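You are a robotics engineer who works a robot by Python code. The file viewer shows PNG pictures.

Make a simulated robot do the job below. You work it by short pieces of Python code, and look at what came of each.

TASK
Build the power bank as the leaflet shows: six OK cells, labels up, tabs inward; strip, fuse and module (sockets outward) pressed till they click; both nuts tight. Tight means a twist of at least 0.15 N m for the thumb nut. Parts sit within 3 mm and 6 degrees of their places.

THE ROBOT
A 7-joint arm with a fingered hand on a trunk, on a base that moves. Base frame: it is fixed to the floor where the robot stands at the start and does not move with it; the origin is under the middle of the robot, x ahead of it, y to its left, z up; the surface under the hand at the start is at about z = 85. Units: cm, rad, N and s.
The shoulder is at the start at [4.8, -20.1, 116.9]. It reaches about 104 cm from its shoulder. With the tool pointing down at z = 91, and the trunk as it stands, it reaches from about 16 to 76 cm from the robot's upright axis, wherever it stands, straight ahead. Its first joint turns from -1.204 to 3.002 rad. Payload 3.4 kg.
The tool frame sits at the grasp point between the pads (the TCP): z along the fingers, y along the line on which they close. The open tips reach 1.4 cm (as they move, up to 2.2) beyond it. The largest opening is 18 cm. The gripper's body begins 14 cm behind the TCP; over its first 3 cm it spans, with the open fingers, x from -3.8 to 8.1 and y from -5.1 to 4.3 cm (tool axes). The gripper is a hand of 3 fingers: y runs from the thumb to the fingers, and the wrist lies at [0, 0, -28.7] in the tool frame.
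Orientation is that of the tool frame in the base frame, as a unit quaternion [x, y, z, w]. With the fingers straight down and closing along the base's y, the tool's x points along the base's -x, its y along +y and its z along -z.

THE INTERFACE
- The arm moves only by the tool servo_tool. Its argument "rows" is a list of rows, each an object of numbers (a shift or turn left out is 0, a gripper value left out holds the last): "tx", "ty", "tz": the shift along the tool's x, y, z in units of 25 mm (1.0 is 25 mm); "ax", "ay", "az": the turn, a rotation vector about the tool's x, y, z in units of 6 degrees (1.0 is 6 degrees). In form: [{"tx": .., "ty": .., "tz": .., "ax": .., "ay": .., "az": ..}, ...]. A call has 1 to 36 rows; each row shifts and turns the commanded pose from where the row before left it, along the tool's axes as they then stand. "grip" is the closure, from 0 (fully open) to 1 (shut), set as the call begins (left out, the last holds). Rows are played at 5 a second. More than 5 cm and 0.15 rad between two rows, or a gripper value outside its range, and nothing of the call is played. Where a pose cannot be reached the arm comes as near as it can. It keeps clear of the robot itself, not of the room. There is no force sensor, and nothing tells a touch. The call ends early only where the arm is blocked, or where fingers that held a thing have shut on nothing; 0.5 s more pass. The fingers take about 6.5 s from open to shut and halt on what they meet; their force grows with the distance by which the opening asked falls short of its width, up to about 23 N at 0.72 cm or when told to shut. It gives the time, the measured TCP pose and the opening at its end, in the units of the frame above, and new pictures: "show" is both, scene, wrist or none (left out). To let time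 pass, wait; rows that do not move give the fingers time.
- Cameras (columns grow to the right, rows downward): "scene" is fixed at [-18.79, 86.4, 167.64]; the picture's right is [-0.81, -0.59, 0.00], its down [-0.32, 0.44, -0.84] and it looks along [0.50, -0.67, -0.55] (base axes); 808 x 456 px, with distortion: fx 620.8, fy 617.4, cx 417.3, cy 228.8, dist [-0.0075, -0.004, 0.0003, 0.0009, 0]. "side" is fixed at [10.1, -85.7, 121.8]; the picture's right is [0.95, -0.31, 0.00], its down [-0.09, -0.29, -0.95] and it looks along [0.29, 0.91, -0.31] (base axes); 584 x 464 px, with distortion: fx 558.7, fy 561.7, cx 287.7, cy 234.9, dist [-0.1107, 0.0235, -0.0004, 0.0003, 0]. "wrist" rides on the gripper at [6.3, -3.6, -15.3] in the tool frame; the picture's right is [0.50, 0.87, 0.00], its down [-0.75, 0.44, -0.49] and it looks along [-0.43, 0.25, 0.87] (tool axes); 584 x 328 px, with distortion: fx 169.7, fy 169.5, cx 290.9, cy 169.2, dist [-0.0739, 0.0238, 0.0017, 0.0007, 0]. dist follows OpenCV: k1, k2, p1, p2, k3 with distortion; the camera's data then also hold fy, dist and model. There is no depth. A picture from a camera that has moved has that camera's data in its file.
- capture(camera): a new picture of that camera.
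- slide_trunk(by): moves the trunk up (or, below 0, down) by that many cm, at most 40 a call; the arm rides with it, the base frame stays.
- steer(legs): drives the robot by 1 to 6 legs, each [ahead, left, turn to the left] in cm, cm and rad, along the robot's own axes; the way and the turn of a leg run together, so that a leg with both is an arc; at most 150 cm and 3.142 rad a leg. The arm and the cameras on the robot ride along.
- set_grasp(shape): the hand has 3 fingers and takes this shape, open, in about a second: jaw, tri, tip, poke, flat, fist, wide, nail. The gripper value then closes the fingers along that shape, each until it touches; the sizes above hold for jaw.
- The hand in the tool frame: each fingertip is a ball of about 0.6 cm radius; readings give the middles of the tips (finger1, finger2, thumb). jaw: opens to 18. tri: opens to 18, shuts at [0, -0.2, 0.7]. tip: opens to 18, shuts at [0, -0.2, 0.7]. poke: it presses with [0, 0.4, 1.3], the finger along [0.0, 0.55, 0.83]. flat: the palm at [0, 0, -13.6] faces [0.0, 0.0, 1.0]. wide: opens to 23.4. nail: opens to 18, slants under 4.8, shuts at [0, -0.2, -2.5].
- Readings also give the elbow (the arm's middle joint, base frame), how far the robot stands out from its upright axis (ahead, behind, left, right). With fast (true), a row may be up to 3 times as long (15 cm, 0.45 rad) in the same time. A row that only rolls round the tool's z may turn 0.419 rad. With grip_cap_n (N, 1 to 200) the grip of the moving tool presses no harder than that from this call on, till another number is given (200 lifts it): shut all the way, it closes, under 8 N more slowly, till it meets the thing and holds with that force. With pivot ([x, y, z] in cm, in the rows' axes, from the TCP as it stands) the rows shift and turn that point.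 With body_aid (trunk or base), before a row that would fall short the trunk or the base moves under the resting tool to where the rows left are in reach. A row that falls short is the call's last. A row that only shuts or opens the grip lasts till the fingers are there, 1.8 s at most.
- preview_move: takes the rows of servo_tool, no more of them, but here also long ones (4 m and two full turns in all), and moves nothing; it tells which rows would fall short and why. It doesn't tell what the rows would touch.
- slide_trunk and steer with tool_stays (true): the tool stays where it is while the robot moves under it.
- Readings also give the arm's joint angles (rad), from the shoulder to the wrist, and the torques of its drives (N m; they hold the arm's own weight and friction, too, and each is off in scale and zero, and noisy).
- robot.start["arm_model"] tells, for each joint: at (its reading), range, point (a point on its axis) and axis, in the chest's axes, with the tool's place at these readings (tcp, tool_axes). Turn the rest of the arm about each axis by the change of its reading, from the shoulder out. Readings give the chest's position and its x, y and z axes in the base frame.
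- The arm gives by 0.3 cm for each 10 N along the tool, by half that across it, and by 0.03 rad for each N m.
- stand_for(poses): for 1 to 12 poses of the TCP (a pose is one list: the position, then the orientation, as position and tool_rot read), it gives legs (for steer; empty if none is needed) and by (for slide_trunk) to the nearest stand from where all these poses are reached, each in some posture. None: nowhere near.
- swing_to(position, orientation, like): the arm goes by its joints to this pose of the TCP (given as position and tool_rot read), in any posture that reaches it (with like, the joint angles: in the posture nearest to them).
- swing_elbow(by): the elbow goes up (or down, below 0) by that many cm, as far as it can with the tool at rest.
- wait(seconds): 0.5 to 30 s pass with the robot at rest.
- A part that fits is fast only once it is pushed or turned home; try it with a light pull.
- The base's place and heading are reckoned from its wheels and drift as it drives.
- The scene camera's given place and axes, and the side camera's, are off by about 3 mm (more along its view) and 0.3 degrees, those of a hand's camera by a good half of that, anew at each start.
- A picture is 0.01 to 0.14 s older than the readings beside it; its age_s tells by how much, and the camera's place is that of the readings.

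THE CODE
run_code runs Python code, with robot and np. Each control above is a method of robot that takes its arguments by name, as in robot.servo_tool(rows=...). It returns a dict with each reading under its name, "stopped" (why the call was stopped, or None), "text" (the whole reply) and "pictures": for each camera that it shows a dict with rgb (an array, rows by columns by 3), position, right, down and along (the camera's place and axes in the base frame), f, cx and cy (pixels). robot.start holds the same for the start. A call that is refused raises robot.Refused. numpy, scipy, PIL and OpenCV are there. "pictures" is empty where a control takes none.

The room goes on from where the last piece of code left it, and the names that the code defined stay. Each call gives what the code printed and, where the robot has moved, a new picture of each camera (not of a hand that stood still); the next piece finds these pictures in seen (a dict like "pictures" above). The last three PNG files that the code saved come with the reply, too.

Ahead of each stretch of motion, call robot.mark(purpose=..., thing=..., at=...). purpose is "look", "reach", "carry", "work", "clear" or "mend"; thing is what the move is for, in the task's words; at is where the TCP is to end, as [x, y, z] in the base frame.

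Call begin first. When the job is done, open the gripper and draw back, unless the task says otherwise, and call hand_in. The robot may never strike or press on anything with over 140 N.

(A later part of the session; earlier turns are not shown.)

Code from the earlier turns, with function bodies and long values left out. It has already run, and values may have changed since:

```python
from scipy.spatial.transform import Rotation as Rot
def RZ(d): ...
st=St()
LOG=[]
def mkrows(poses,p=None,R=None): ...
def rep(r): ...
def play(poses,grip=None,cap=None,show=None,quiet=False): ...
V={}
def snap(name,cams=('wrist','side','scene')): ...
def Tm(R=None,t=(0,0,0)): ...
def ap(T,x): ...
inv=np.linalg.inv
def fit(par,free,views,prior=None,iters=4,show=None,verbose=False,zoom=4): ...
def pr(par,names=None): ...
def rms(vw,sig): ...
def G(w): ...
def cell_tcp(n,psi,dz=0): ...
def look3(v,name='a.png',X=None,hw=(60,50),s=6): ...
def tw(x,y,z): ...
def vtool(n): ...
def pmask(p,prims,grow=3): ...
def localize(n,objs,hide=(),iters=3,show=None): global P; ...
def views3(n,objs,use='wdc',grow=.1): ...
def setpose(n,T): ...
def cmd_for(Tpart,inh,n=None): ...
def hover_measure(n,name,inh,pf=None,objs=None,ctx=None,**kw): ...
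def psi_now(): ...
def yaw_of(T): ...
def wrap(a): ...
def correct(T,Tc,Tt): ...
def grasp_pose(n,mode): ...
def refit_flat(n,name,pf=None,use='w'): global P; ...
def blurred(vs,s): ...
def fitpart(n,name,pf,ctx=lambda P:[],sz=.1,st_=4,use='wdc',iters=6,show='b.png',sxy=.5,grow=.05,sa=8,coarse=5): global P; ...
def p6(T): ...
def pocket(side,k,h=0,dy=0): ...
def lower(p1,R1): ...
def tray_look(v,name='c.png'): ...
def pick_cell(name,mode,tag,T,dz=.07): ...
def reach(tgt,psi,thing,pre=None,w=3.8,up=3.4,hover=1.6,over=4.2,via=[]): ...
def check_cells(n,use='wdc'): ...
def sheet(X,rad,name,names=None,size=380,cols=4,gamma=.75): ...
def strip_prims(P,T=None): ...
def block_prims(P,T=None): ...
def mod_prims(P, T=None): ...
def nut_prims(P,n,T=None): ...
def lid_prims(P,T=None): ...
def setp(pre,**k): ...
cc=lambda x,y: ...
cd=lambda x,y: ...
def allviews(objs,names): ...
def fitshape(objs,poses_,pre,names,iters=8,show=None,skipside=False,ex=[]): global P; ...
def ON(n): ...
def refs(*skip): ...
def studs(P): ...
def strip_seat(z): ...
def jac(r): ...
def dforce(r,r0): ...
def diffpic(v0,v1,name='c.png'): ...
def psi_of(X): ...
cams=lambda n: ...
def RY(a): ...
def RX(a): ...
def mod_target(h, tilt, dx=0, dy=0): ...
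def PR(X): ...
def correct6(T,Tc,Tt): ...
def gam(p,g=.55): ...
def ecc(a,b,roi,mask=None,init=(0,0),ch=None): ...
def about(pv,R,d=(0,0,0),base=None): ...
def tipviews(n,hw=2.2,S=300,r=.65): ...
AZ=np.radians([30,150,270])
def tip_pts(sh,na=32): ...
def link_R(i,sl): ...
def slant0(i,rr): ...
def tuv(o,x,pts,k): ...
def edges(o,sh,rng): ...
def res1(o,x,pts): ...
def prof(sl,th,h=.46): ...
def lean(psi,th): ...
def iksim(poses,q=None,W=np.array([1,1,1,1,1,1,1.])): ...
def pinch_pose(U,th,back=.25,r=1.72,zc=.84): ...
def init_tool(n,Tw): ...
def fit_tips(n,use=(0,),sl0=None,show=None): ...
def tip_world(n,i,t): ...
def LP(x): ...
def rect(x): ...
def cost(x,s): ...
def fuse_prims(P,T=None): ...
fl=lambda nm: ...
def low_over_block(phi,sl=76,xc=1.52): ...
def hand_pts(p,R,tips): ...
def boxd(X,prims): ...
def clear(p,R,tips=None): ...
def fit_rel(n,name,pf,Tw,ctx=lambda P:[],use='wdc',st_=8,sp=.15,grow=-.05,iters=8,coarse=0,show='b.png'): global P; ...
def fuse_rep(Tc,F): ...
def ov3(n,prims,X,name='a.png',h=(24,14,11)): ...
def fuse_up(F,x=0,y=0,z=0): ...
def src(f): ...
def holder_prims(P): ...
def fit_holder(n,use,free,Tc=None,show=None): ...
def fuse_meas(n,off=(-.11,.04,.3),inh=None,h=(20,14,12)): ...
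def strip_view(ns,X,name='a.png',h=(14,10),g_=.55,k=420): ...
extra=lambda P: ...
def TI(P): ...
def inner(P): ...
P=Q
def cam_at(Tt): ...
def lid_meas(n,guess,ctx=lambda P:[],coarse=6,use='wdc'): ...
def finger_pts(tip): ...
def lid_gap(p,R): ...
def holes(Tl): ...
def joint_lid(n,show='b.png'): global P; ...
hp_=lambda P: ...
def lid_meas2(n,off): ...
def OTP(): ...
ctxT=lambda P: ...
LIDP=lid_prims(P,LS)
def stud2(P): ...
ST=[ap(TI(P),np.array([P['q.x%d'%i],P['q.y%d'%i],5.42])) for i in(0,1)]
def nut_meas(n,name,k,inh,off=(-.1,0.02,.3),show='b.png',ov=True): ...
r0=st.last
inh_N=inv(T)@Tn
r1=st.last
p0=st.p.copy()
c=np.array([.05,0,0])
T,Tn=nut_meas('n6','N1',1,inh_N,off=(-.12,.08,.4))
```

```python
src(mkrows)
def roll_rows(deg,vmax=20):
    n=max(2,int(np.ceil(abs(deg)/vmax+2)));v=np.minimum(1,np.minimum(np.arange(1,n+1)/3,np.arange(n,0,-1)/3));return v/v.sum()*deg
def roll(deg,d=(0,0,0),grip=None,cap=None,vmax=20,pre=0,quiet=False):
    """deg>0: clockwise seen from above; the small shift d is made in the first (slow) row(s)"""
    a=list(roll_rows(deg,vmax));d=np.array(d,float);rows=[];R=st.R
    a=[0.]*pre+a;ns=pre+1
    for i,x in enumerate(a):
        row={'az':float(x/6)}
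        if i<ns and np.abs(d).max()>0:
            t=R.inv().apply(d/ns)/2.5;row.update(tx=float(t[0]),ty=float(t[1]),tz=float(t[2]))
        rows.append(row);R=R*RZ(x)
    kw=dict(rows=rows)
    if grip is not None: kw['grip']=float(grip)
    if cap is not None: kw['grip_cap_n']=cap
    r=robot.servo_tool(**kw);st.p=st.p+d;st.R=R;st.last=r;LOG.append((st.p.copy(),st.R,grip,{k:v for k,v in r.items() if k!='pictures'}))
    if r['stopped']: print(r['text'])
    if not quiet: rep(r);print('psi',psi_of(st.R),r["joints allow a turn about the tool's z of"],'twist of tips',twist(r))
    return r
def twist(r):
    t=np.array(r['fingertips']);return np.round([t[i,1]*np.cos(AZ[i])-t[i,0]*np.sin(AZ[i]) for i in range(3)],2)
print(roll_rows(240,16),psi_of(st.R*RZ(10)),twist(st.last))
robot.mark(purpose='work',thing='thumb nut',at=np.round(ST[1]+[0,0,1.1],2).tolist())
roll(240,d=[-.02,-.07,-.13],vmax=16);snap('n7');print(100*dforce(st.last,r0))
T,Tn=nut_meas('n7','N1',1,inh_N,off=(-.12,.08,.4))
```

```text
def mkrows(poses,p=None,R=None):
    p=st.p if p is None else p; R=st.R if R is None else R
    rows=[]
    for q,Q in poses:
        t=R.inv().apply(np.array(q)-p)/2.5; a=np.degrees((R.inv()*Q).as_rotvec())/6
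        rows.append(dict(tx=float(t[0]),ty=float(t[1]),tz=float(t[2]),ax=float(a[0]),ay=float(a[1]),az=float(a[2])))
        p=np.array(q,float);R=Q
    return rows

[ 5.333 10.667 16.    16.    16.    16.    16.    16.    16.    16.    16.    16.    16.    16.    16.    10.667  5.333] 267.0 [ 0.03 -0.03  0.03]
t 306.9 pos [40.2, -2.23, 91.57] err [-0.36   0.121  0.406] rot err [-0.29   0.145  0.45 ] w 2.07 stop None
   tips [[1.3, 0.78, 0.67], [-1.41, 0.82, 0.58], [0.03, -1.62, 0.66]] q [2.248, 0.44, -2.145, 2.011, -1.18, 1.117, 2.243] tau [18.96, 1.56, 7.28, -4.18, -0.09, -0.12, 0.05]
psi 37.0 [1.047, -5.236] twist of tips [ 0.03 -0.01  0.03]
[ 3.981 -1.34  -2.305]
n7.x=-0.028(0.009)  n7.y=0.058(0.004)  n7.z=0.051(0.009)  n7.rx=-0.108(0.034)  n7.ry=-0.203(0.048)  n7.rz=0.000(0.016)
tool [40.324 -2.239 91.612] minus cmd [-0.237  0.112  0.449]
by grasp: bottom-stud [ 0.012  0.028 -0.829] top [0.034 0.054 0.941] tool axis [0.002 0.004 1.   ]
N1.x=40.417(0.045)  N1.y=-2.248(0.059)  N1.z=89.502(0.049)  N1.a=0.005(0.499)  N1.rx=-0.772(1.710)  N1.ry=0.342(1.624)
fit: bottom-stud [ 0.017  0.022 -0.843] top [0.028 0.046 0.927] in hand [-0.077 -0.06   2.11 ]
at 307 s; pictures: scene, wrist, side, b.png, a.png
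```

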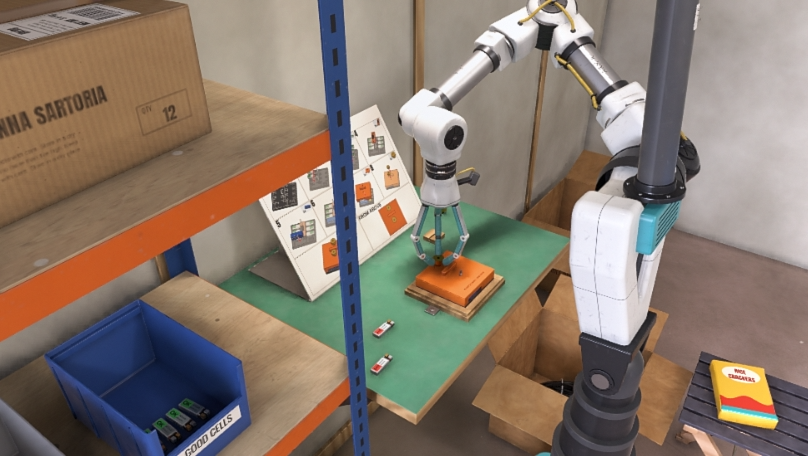

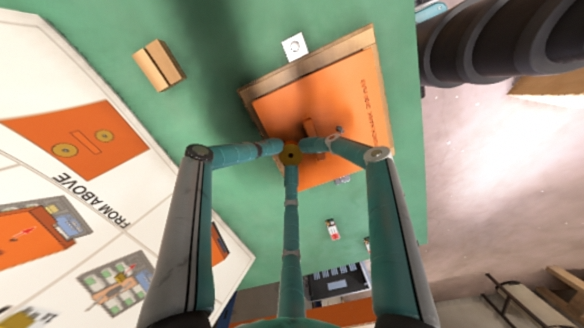

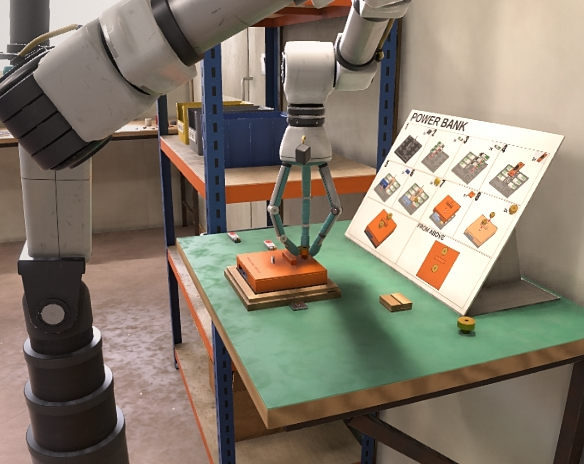

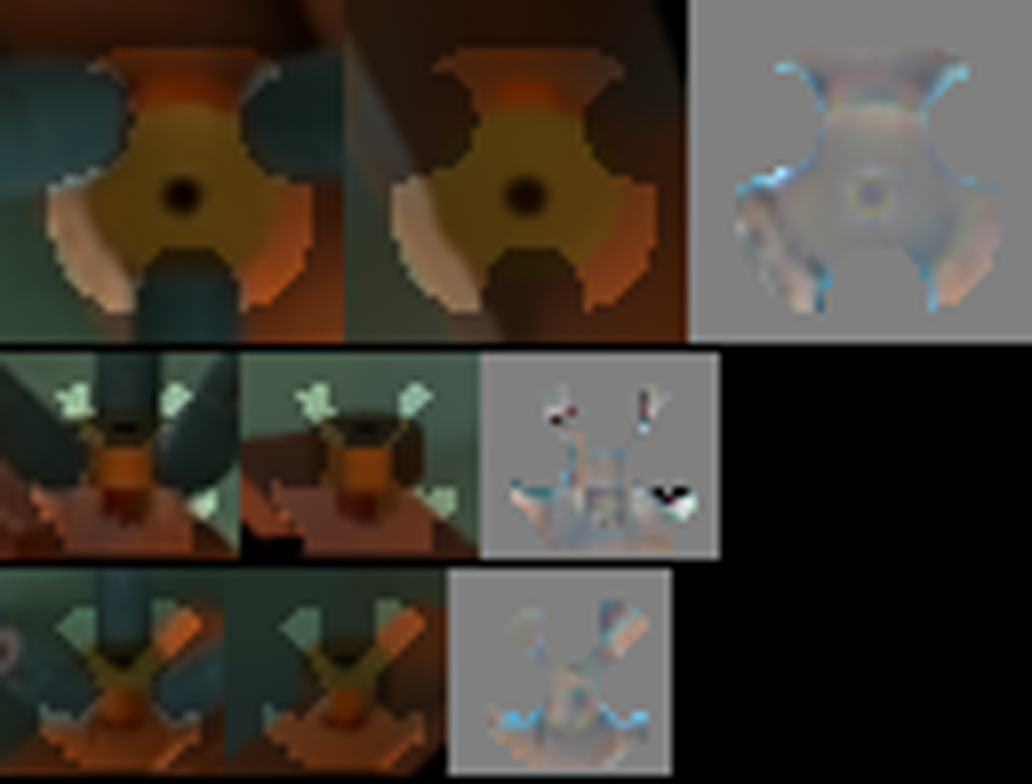

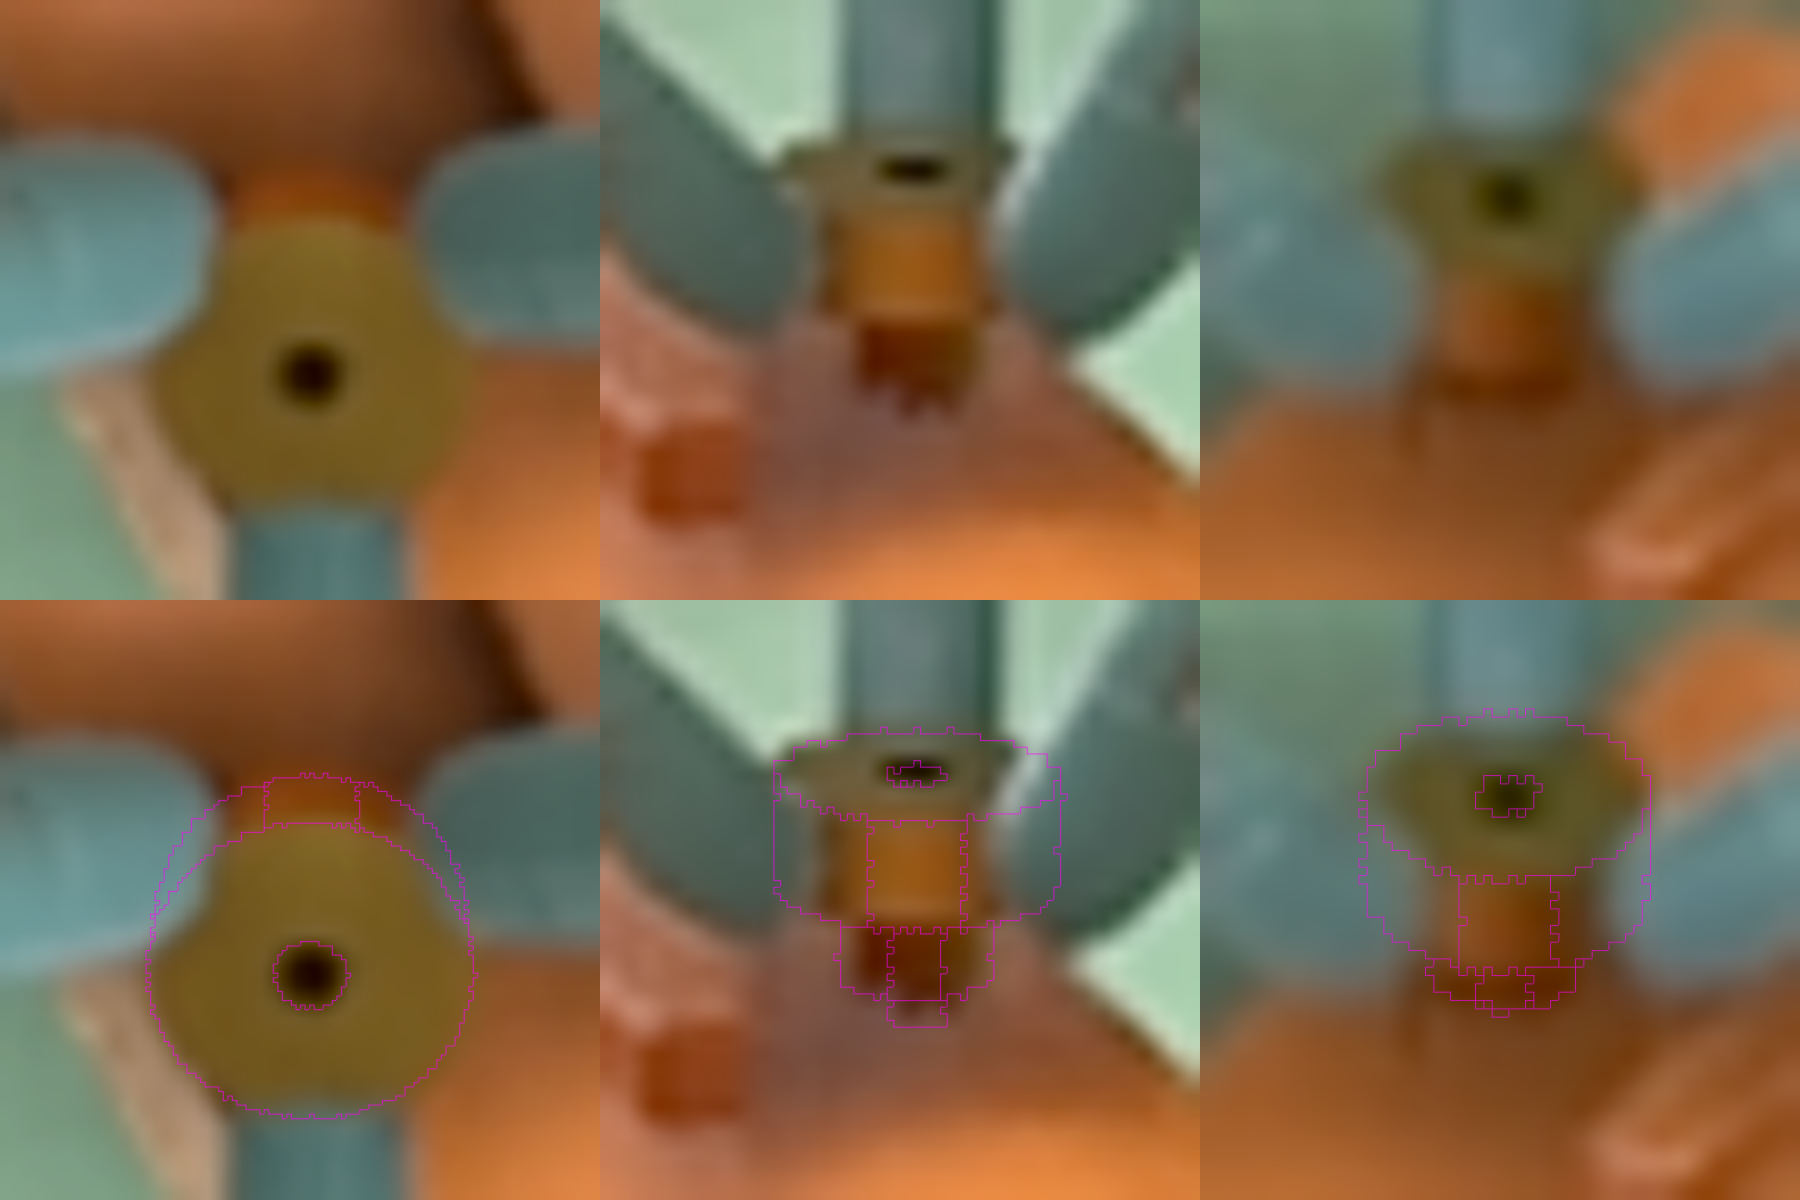

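```python
def rows_call(items,grip=None,cap=None,quiet=False):
    """items: (clockwise degrees, world shift)"""
    rows=[];R=st.R;p=st.p.copy()
    for x,d in items:
        row={'az':float(x/6)}
        if d is not None and np.abs(d).max()>0:
            assert abs(x)<8.5
            t=R.inv().apply(np.array(d,float))/2.5;row.update(tx=float(t[0]),ty=float(t[1]),tz=float(t[2]));p=p+d
        rows.append(row);R=R*RZ(x)
    kw=dict(rows=rows)
    if grip is not None: kw['grip']=float(grip)
    if cap is not None: kw['grip_cap_n']=cap
    r=robot.servo_tool(**kw);st.p=p;st.R=R;st.last=r;LOG.append((st.p.copy(),st.R,grip,{k:v for k,v in r.items() if k!='pictures'}))
    if r['stopped']: print(r['text'])
    if not quiet: rep(r);print('psi %.1f'%psi_of(st.R),r["joints allow a turn about the tool's z of"],'twist of tips',twist(r))
    return r
roll(45,d=[-.07,0,.04],vmax=16)
rows_call([(0,None)],grip=G(3.15),cap=15);snap('n8')
T,Tn=nut_meas('n8','N1',1,inh_N,off=(-.12,.08,.3))
```

```text
t 308.4 pos [40.23, -2.19, 91.56] err [-0.26   0.161  0.356] rot err [-0.335  0.138  0.09 ] w 2.08 stop None
   tips [[1.3, 0.78, 0.67], [-1.41, 0.82, 0.58], [0.03, -1.62, 0.66]] q [2.339, 0.389, -2.255, 2.019, -1.101, 1.018, 2.983] tau [17.33, 1.12, 6.17, -4.37, 0.17, -0.06, 0.06]
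psi 352.0 [0.175, -6.109] twist of tips [ 0.03 -0.01  0.03]
t 309.6 pos [40.44, -2.22, 91.48] err [-0.05   0.131  0.276] rot err [-0.335  0.138  0.09 ] w 3.16 stop None
   tips [[1.85, 1.14, 0.67], [-1.88, 1.13, 0.7], [0.04, -2.22, 0.68]] q [2.339, 0.389, -2.255, 2.021, -1.103, 1.016, 2.985] tau [18.36, 0.2, 7.63, -3.5, 0.74, -0.09, -0.05]
psi 352.0 [0.175, -6.109] twist of tips [ 0.06 -0.04  0.04]
n8.x=-0.070(0.007)  n8.y=0.018(0.006)  n8.z=0.083(0.007)  n8.rx=-0.174(0.026)  n8.ry=-0.166(0.044)  n8.rz=-0.021(0.017)
tool [40.342 -2.206 91.498] minus cmd [-0.148  0.145  0.295]
by grasp: bottom-stud [ 0.011 -0.006 -0.942] top [0.038 0.001 0.828] tool axis [0.    0.004 1.   ]
N1.x=40.358(0.046)  N1.y=-2.296(0.043)  N1.z=89.535(0.038)  N1.a=0.001(0.499)  N1.rx=-0.953(1.328)  N1.ry=-0.432(1.553)
fit: bottom-stud [-0.042 -0.026 -0.81 ] top [-0.055  0.004  0.96 ] in hand [-0.027 -0.078  1.964]
at 310 s; pictures: scene, wrist, side, b.png, a.png
```

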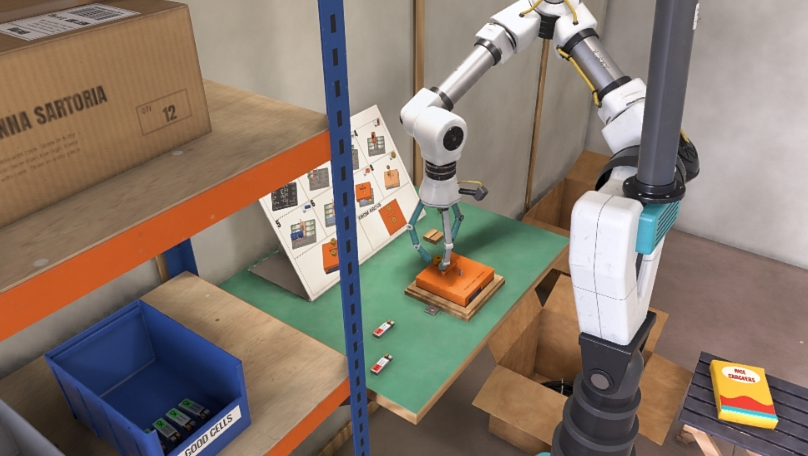

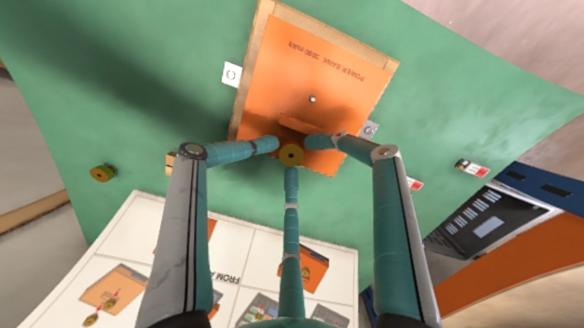

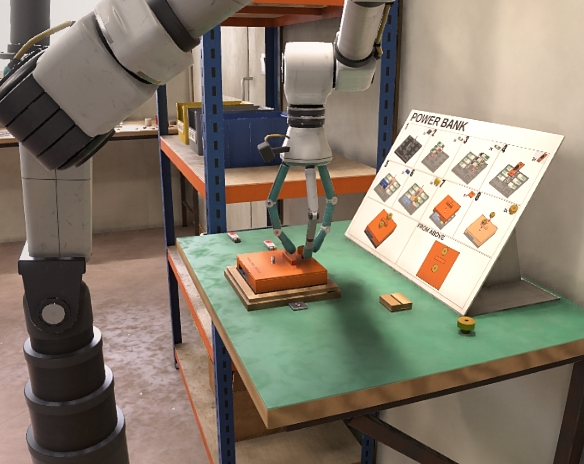

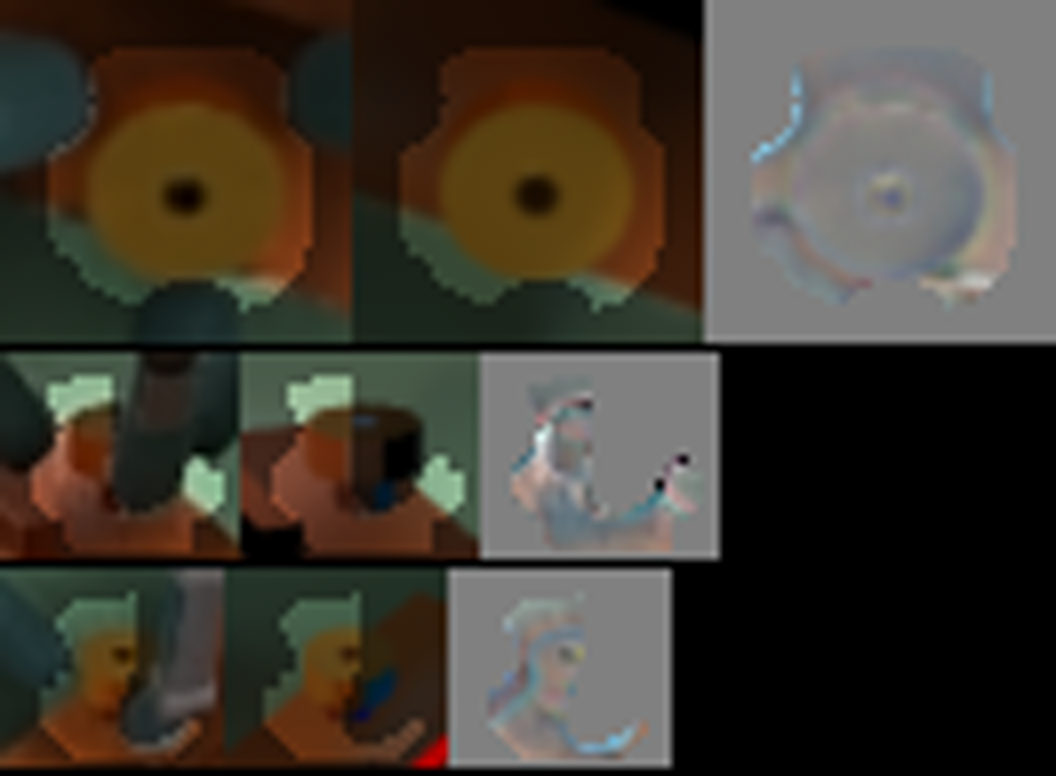

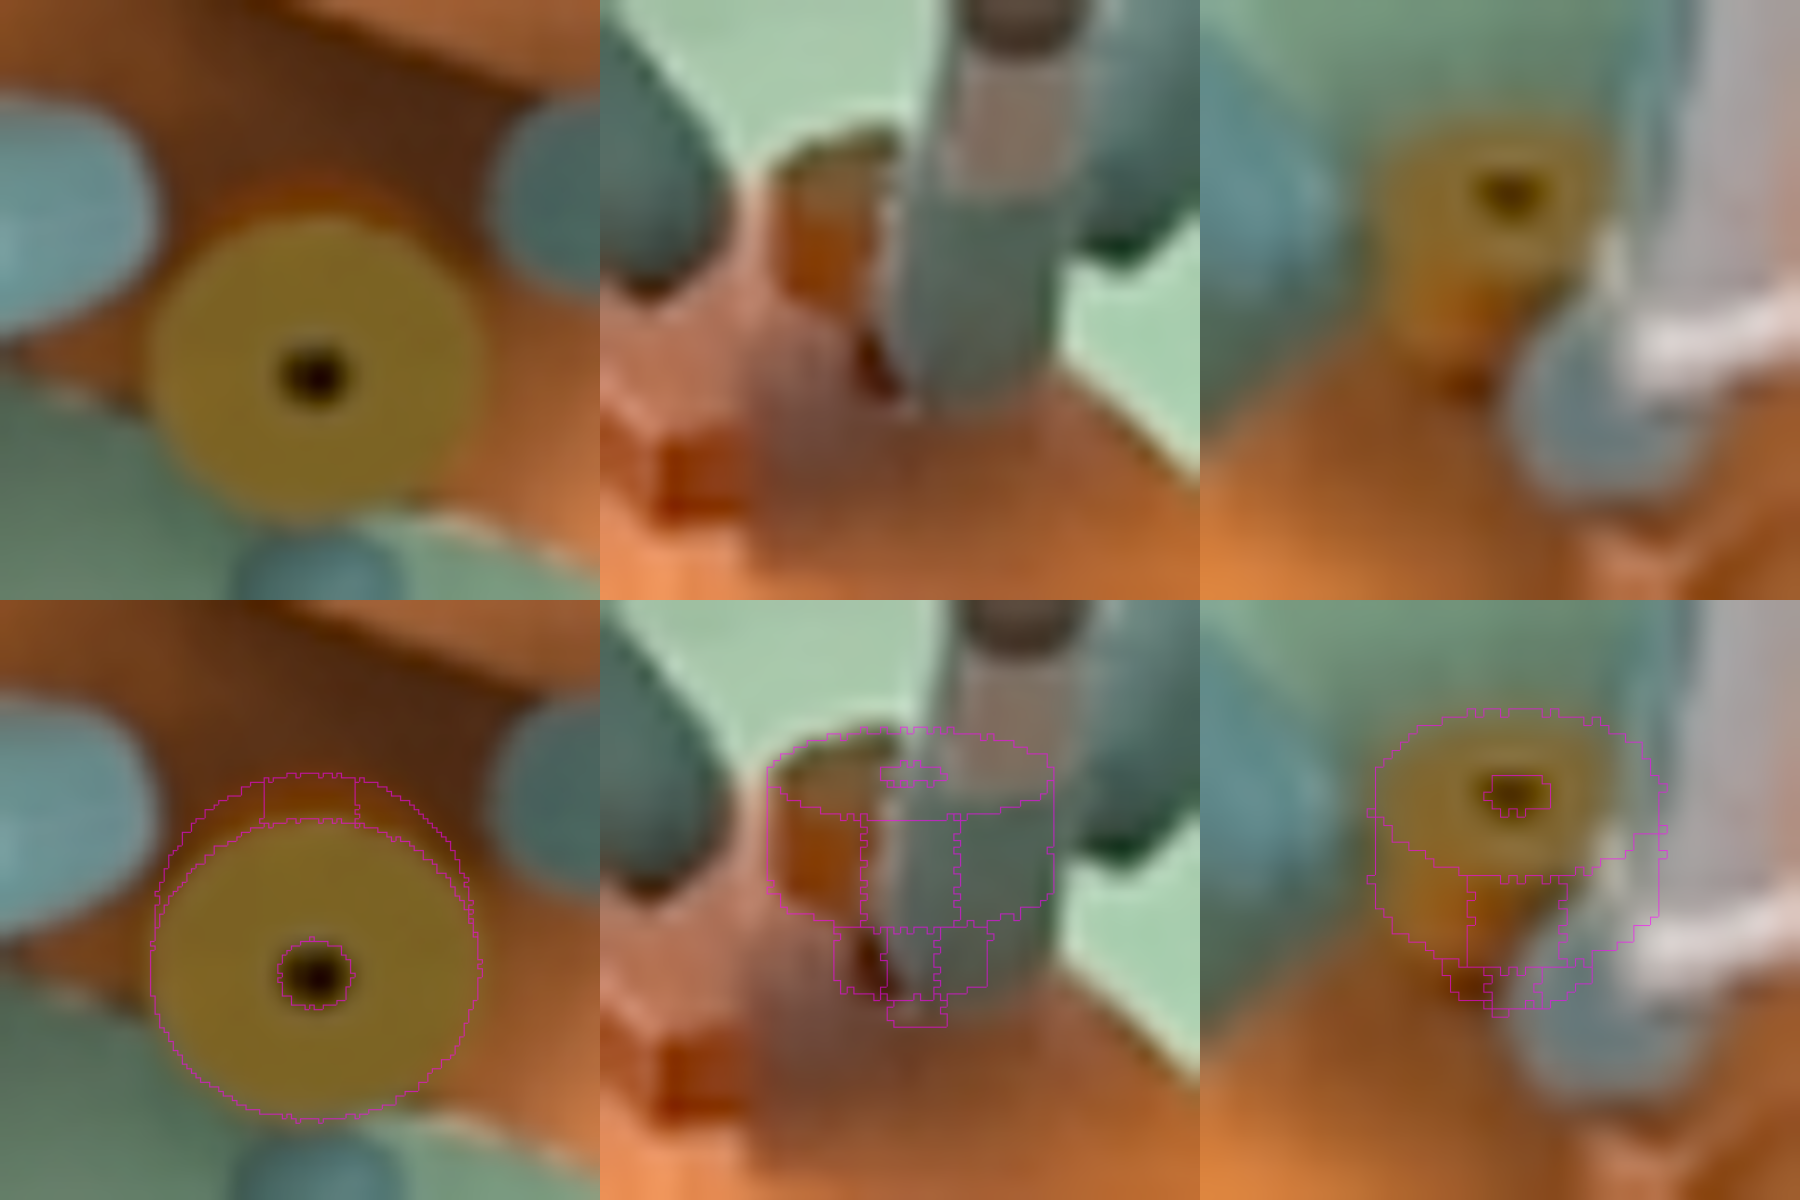

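```python
def back(deg,xy,zlow,zup=91.47):
    a=list(roll_rows(-deg,22));p=st.p
    d0=np.r_[np.array(xy)-p[:2],max(0,zup-p[2])];d1=np.array([0,0,zlow-p[2]-d0[2]])
    it=[(0,d0*.6),(a[0],d0*.4)]+[(x,None) for x in a[1:-1]]+[(a[-1],d1*.4),(0,d1*.6)]
    return rows_call(it)
def fwd(deg,cap=10,feed=.08,vmax=20):
    a=list(roll_rows(deg,vmax))
    return rows_call([(0,None),(a[0],np.array([0,0,-feed]))]+[(x,None) for x in a[1:]],grip=1,cap=cap)
CXY=np.array([40.525,-2.385])
back(340,CXY,89.51+2.08-.3);snap('n9')
T,Tn=nut_meas('n9','N1',1,inh_N,off=(-.12,.08,.3),show=None,ov=False)
assert np.abs(T[:2,3]-Tn[:2,3]).max()<.25 and not st.last['stopped']
fwd(340);snap('n10')
T,Tn=nut_meas('n10','N1',1,inh_N,off=(-.15,.12,.3))
```

```text
t 314.0 pos [40.47, -2.2, 91.6] err [-0.055  0.185  0.31 ] rot err [ 0.056 -0.25   0.233] w 3.19 stop None
   tips [[1.85, 1.14, 0.67], [-1.88, 1.13, 0.7], [0.04, -2.22, 0.68]] q [1.878, 0.545, -1.719, 2.004, -1.428, 1.464, -2.789] tau [18.87, -0.23, 9.38, -2.11, 0.83, -0.07, -0.06]
psi 332.0 [6.109, -0.175] twist of tips [ 0.06 -0.04  0.04]
n9.x=-0.005(0.008)  n9.y=-0.050(0.008)  n9.z=0.074(0.009)  n9.rx=-0.140(0.028)  n9.ry=0.055(0.049)  n9.rz=-0.114(0.015)
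tool [40.387 -2.212 91.567] minus cmd [-0.138  0.173  0.277]
by grasp: bottom-stud [ 0.036 -0.028 -0.874] top [ 0.057 -0.033  0.896] tool axis [-0.002  0.003  1.   ]
N1.x=40.437(0.055)  N1.y=-2.246(0.051)  N1.z=89.518(0.048)  N1.a=-0.001(0.499)  N1.rx=0.158(1.752)  N1.ry=-1.798(1.630)
fit: bottom-stud [ 0.037  0.024 -0.827] top [-0.018  0.019  0.942] in hand [-0.053 -0.005  2.049]
t 319.5 pos [40.31, -2.38, 91.57] err [-0.215  0.005  0.36 ] rot err [-0.457  0.032 -0.375] w 2.13 stop None
   tips [[1.27, 0.85, 0.61], [-1.38, 0.86, 0.7], [0.0, -1.57, 0.57]] q [2.311, 0.405, -2.222, 2.019, -1.133, 1.049, 3.012] tau [20.0, 0.79, 7.27, -4.69, 0.17, -0.01, -0.02]
psi 352.0 [0.175, -6.109] twist of tips [ 0.1  -0.05  0.  ]
n10.x=-0.052(0.007)  n10.y=0.140(0.007)  n10.z=0.027(0.007)  n10.rx=0.052(0.027)  n10.ry=-0.070(0.047)  n10.rz=-0.063(0.017)
tool [40.295 -2.286 91.456] minus cmd [-0.23   0.099  0.246]
by grasp: bottom-stud [-0.036 -0.095 -0.984] top [-0.01  -0.081  0.785] tool axis [-0.     0.008  1.   ]
N1.x=40.377(0.057)  N1.y=-2.270(0.058)  N1.z=89.460(0.054)  N1.a=0.014(0.499)  N1.rx=-1.249(1.872)  N1.ry=-0.260(1.877)
fit: bottom-stud [-0.023  0.    -0.885] top [-0.031  0.039  0.884] in hand [-0.077  0.044  1.996]
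at 320 s; pictures: scene, wrist, side, b.png, a.png
```

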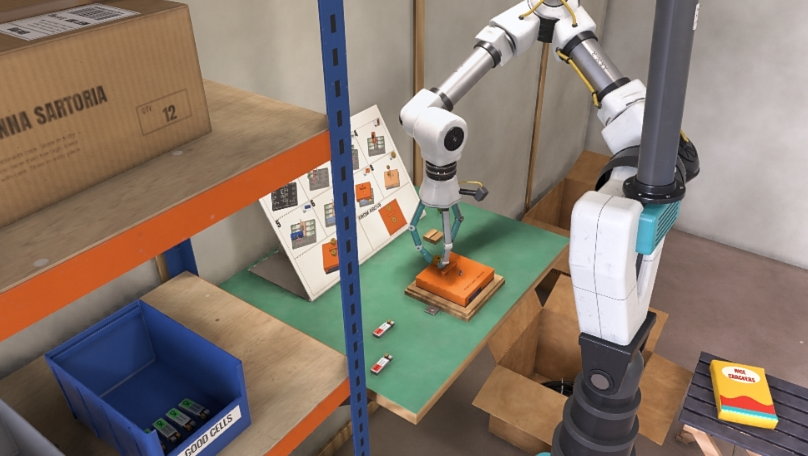

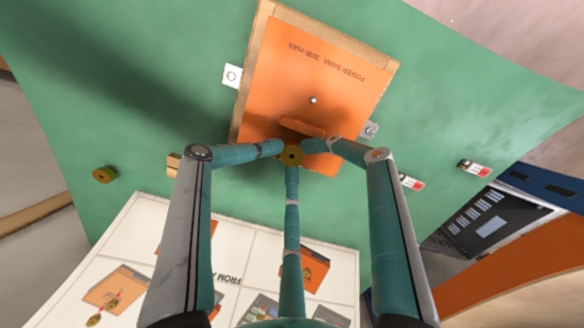

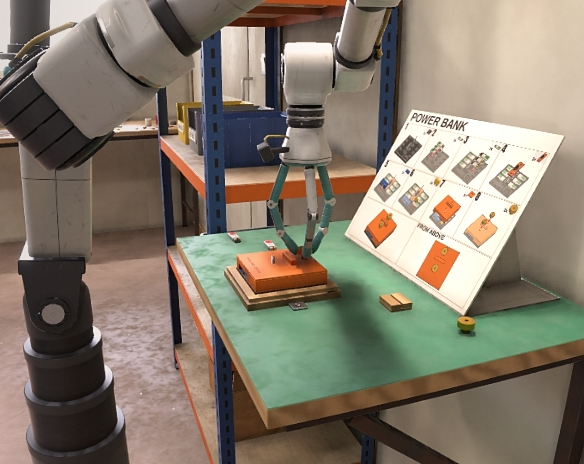

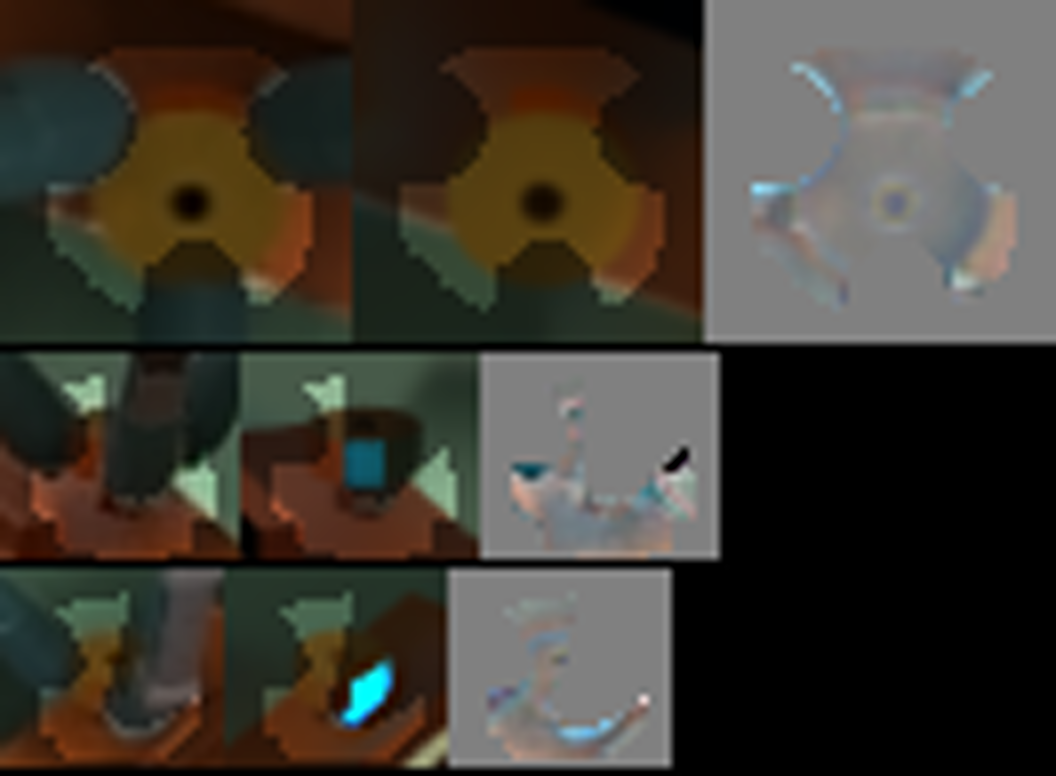

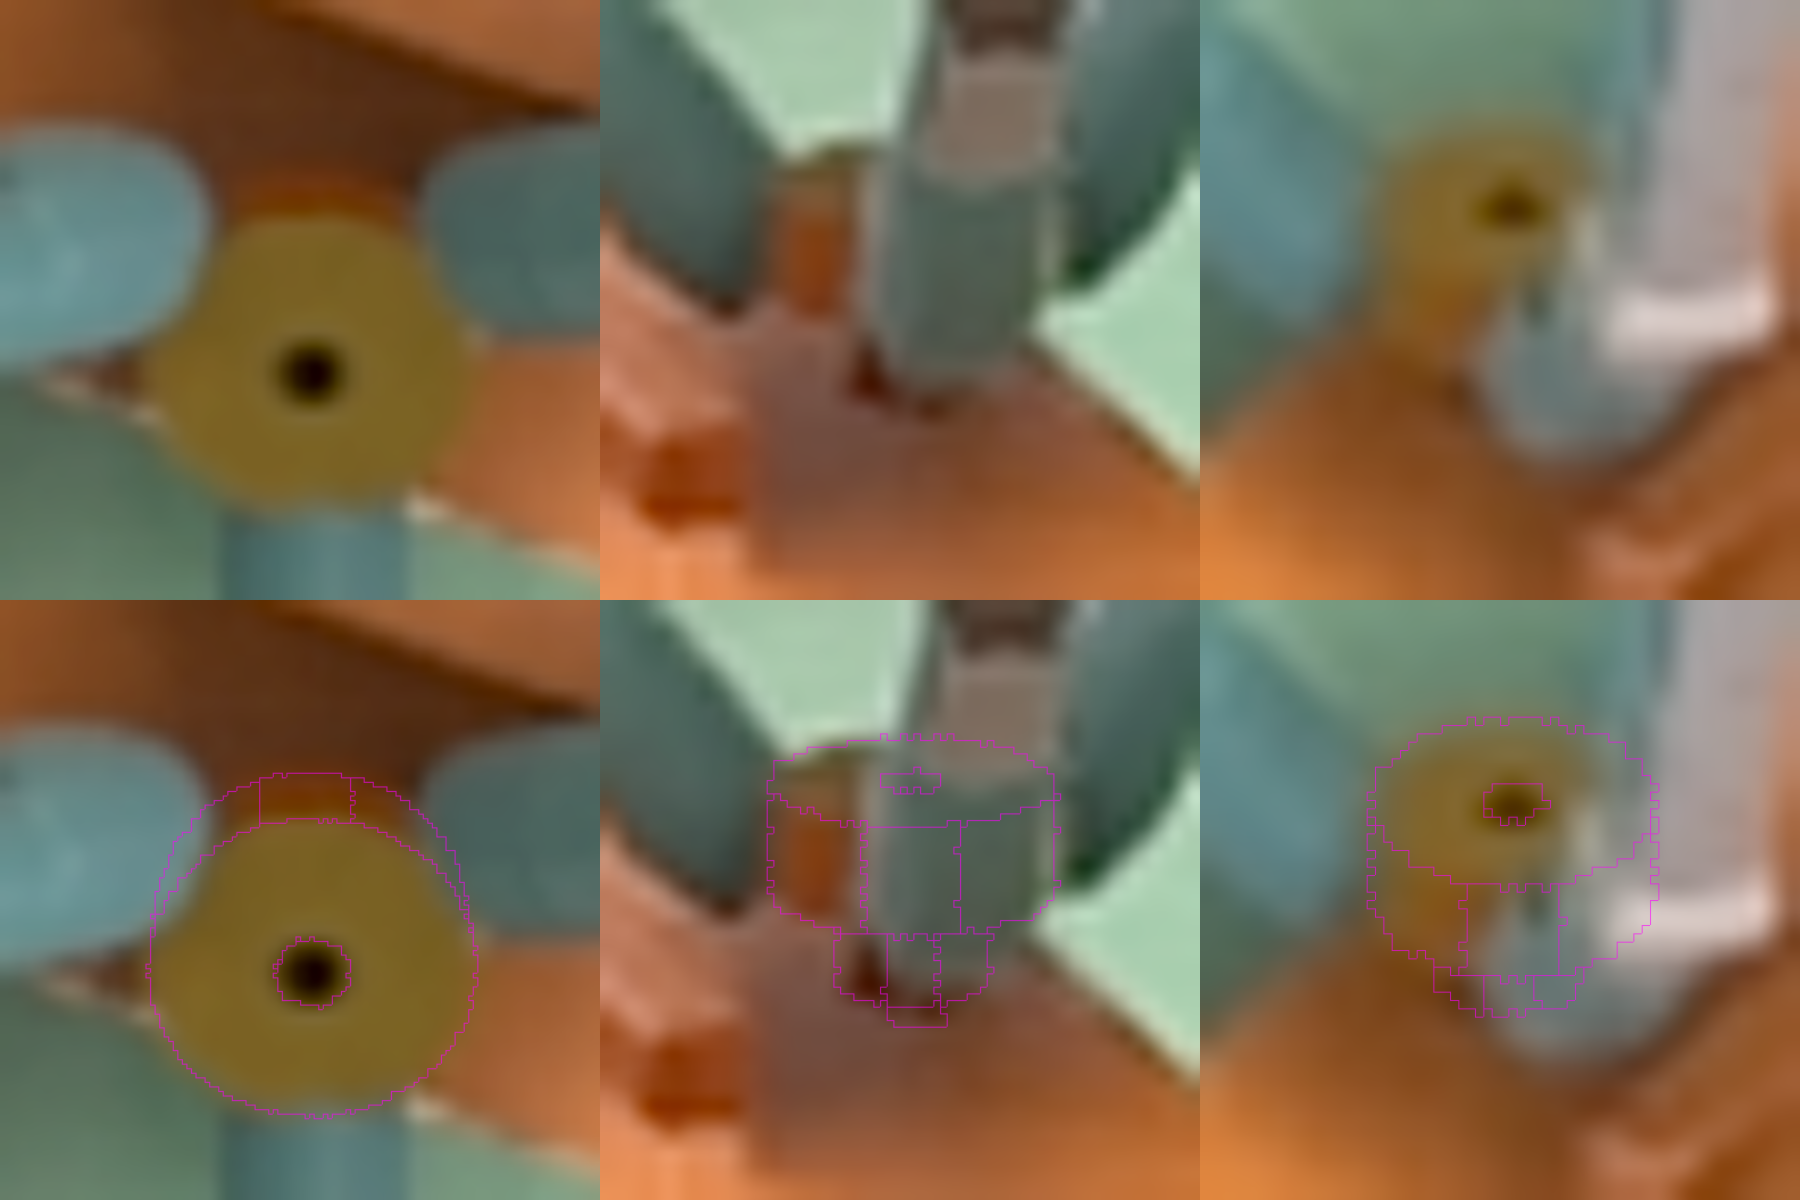

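```python
def back(deg,xy,zlow,zup=91.47,w=3.15):
    a=list(roll_rows(-deg,22));p=st.p
    d0=np.r_[np.array(xy)-p[:2],max(0,zup-p[2])];d1=np.array([0,0,zlow-p[2]-d0[2]])
    it=[(0,d0*.3),(0,d0*.4),(0,d0*.3),(0,None),(a[0],None)]+[(x,None) for x in a[1:-1]]+[(a[-1],d1*.3),(0,d1*.7)]
    return rows_call(it,grip=G(w),cap=15)
back(340,CXY,89.45+2.06-.28);snap('n11')
T,Tn=nut_meas('n11','N1',1,inh_N,off=(-.13,.15,.28),show=None,ov=False)
assert np.abs(T[:2,3]-Tn[:2,3]).max()<.25 and not st.last['stopped']
fwd(340,feed=.06);snap('n12')
T,Tn=nut_meas('n12','N1',1,inh_N,off=(-.2,.1,.27))
```

```text
t 325.6 pos [40.35, -2.23, 91.59] err [-0.175  0.155  0.36 ] rot err [-0.055 -0.222  0.122] w 3.12 stop None
   tips [[1.91, 1.13, 0.74], [-1.91, 1.06, 0.79], [0.03, -2.11, 0.65]] q [1.869, 0.548, -1.707, 2.005, -1.431, 1.475, -2.787] tau [19.41, 1.14, 9.28, -0.89, 0.79, -0.23, -0.06]
psi 332.0 [6.109, -0.175] twist of tips [0.02 0.04 0.03]
n11.x=-0.009(0.007)  n11.y=-0.057(0.008)  n11.z=-0.001(0.009)  n11.rx=-0.212(0.028)  n11.ry=0.087(0.049)  n11.rz=-0.148(0.016)
tool [40.386 -2.302 91.509] minus cmd [-0.139  0.083  0.279]
by grasp: bottom-stud [ 0.03  -0.122 -0.931] top [ 0.055 -0.124  0.838] tool axis [0.    0.004 1.   ]
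N1.x=40.434(0.049)  N1.y=-2.267(0.047)  N1.z=89.443(0.040)  N1.a=-0.002(0.499)  N1.rx=-1.139(1.586)  N1.ry=-1.445(1.483)
fit: bottom-stud [ 0.034  0.003 -0.902] top [-0.01   0.038  0.867] in hand [-0.022  0.061  2.066]
t 330.8 pos [40.46, -2.34, 91.37] err [-0.065  0.045  0.2  ] rot err [-0.008 -0.114 -0.024] w 1.97 stop None
   tips [[1.5, 0.85, 0.74], [-1.3, 0.94, 0.73], [-0.03, -1.5, 0.75]] q [2.288, 0.422, -2.197, 2.019, -1.155, 1.066, 3.019] tau [18.88, 0.16, 8.25, -3.74, 0.84, -0.27, 0.07]
psi 352.0 [0.175, -6.109] twist of tips [-0.01 -0.16 -0.03]
n12.x=0.100(0.008)  n12.y=-0.017(0.007)  n12.z=-0.030(0.007)  n12.rx=-0.120(0.026)  n12.ry=-0.105(0.049)  n12.rz=0.012(0.016)
tool [40.422 -2.322 91.372] minus cmd [-0.103  0.063  0.202]
by grasp: bottom-stud [ 0.091 -0.118 -1.068] top [ 0.117 -0.115  0.701] tool axis [-0.001  0.002  1.   ]
N1.x=40.307(0.055)  N1.y=-2.247(0.055)  N1.z=89.386(0.050)  N1.a=-0.002(0.499)  N1.rx=-0.087(1.785)  N1.ry=-1.316(1.719)
fit: bottom-stud [-0.093  0.023 -0.959] top [-0.133  0.026  0.81 ] in hand [0.125 0.062 1.986]
at 331 s; pictures: scene, wrist, side, b.png, a.png
```

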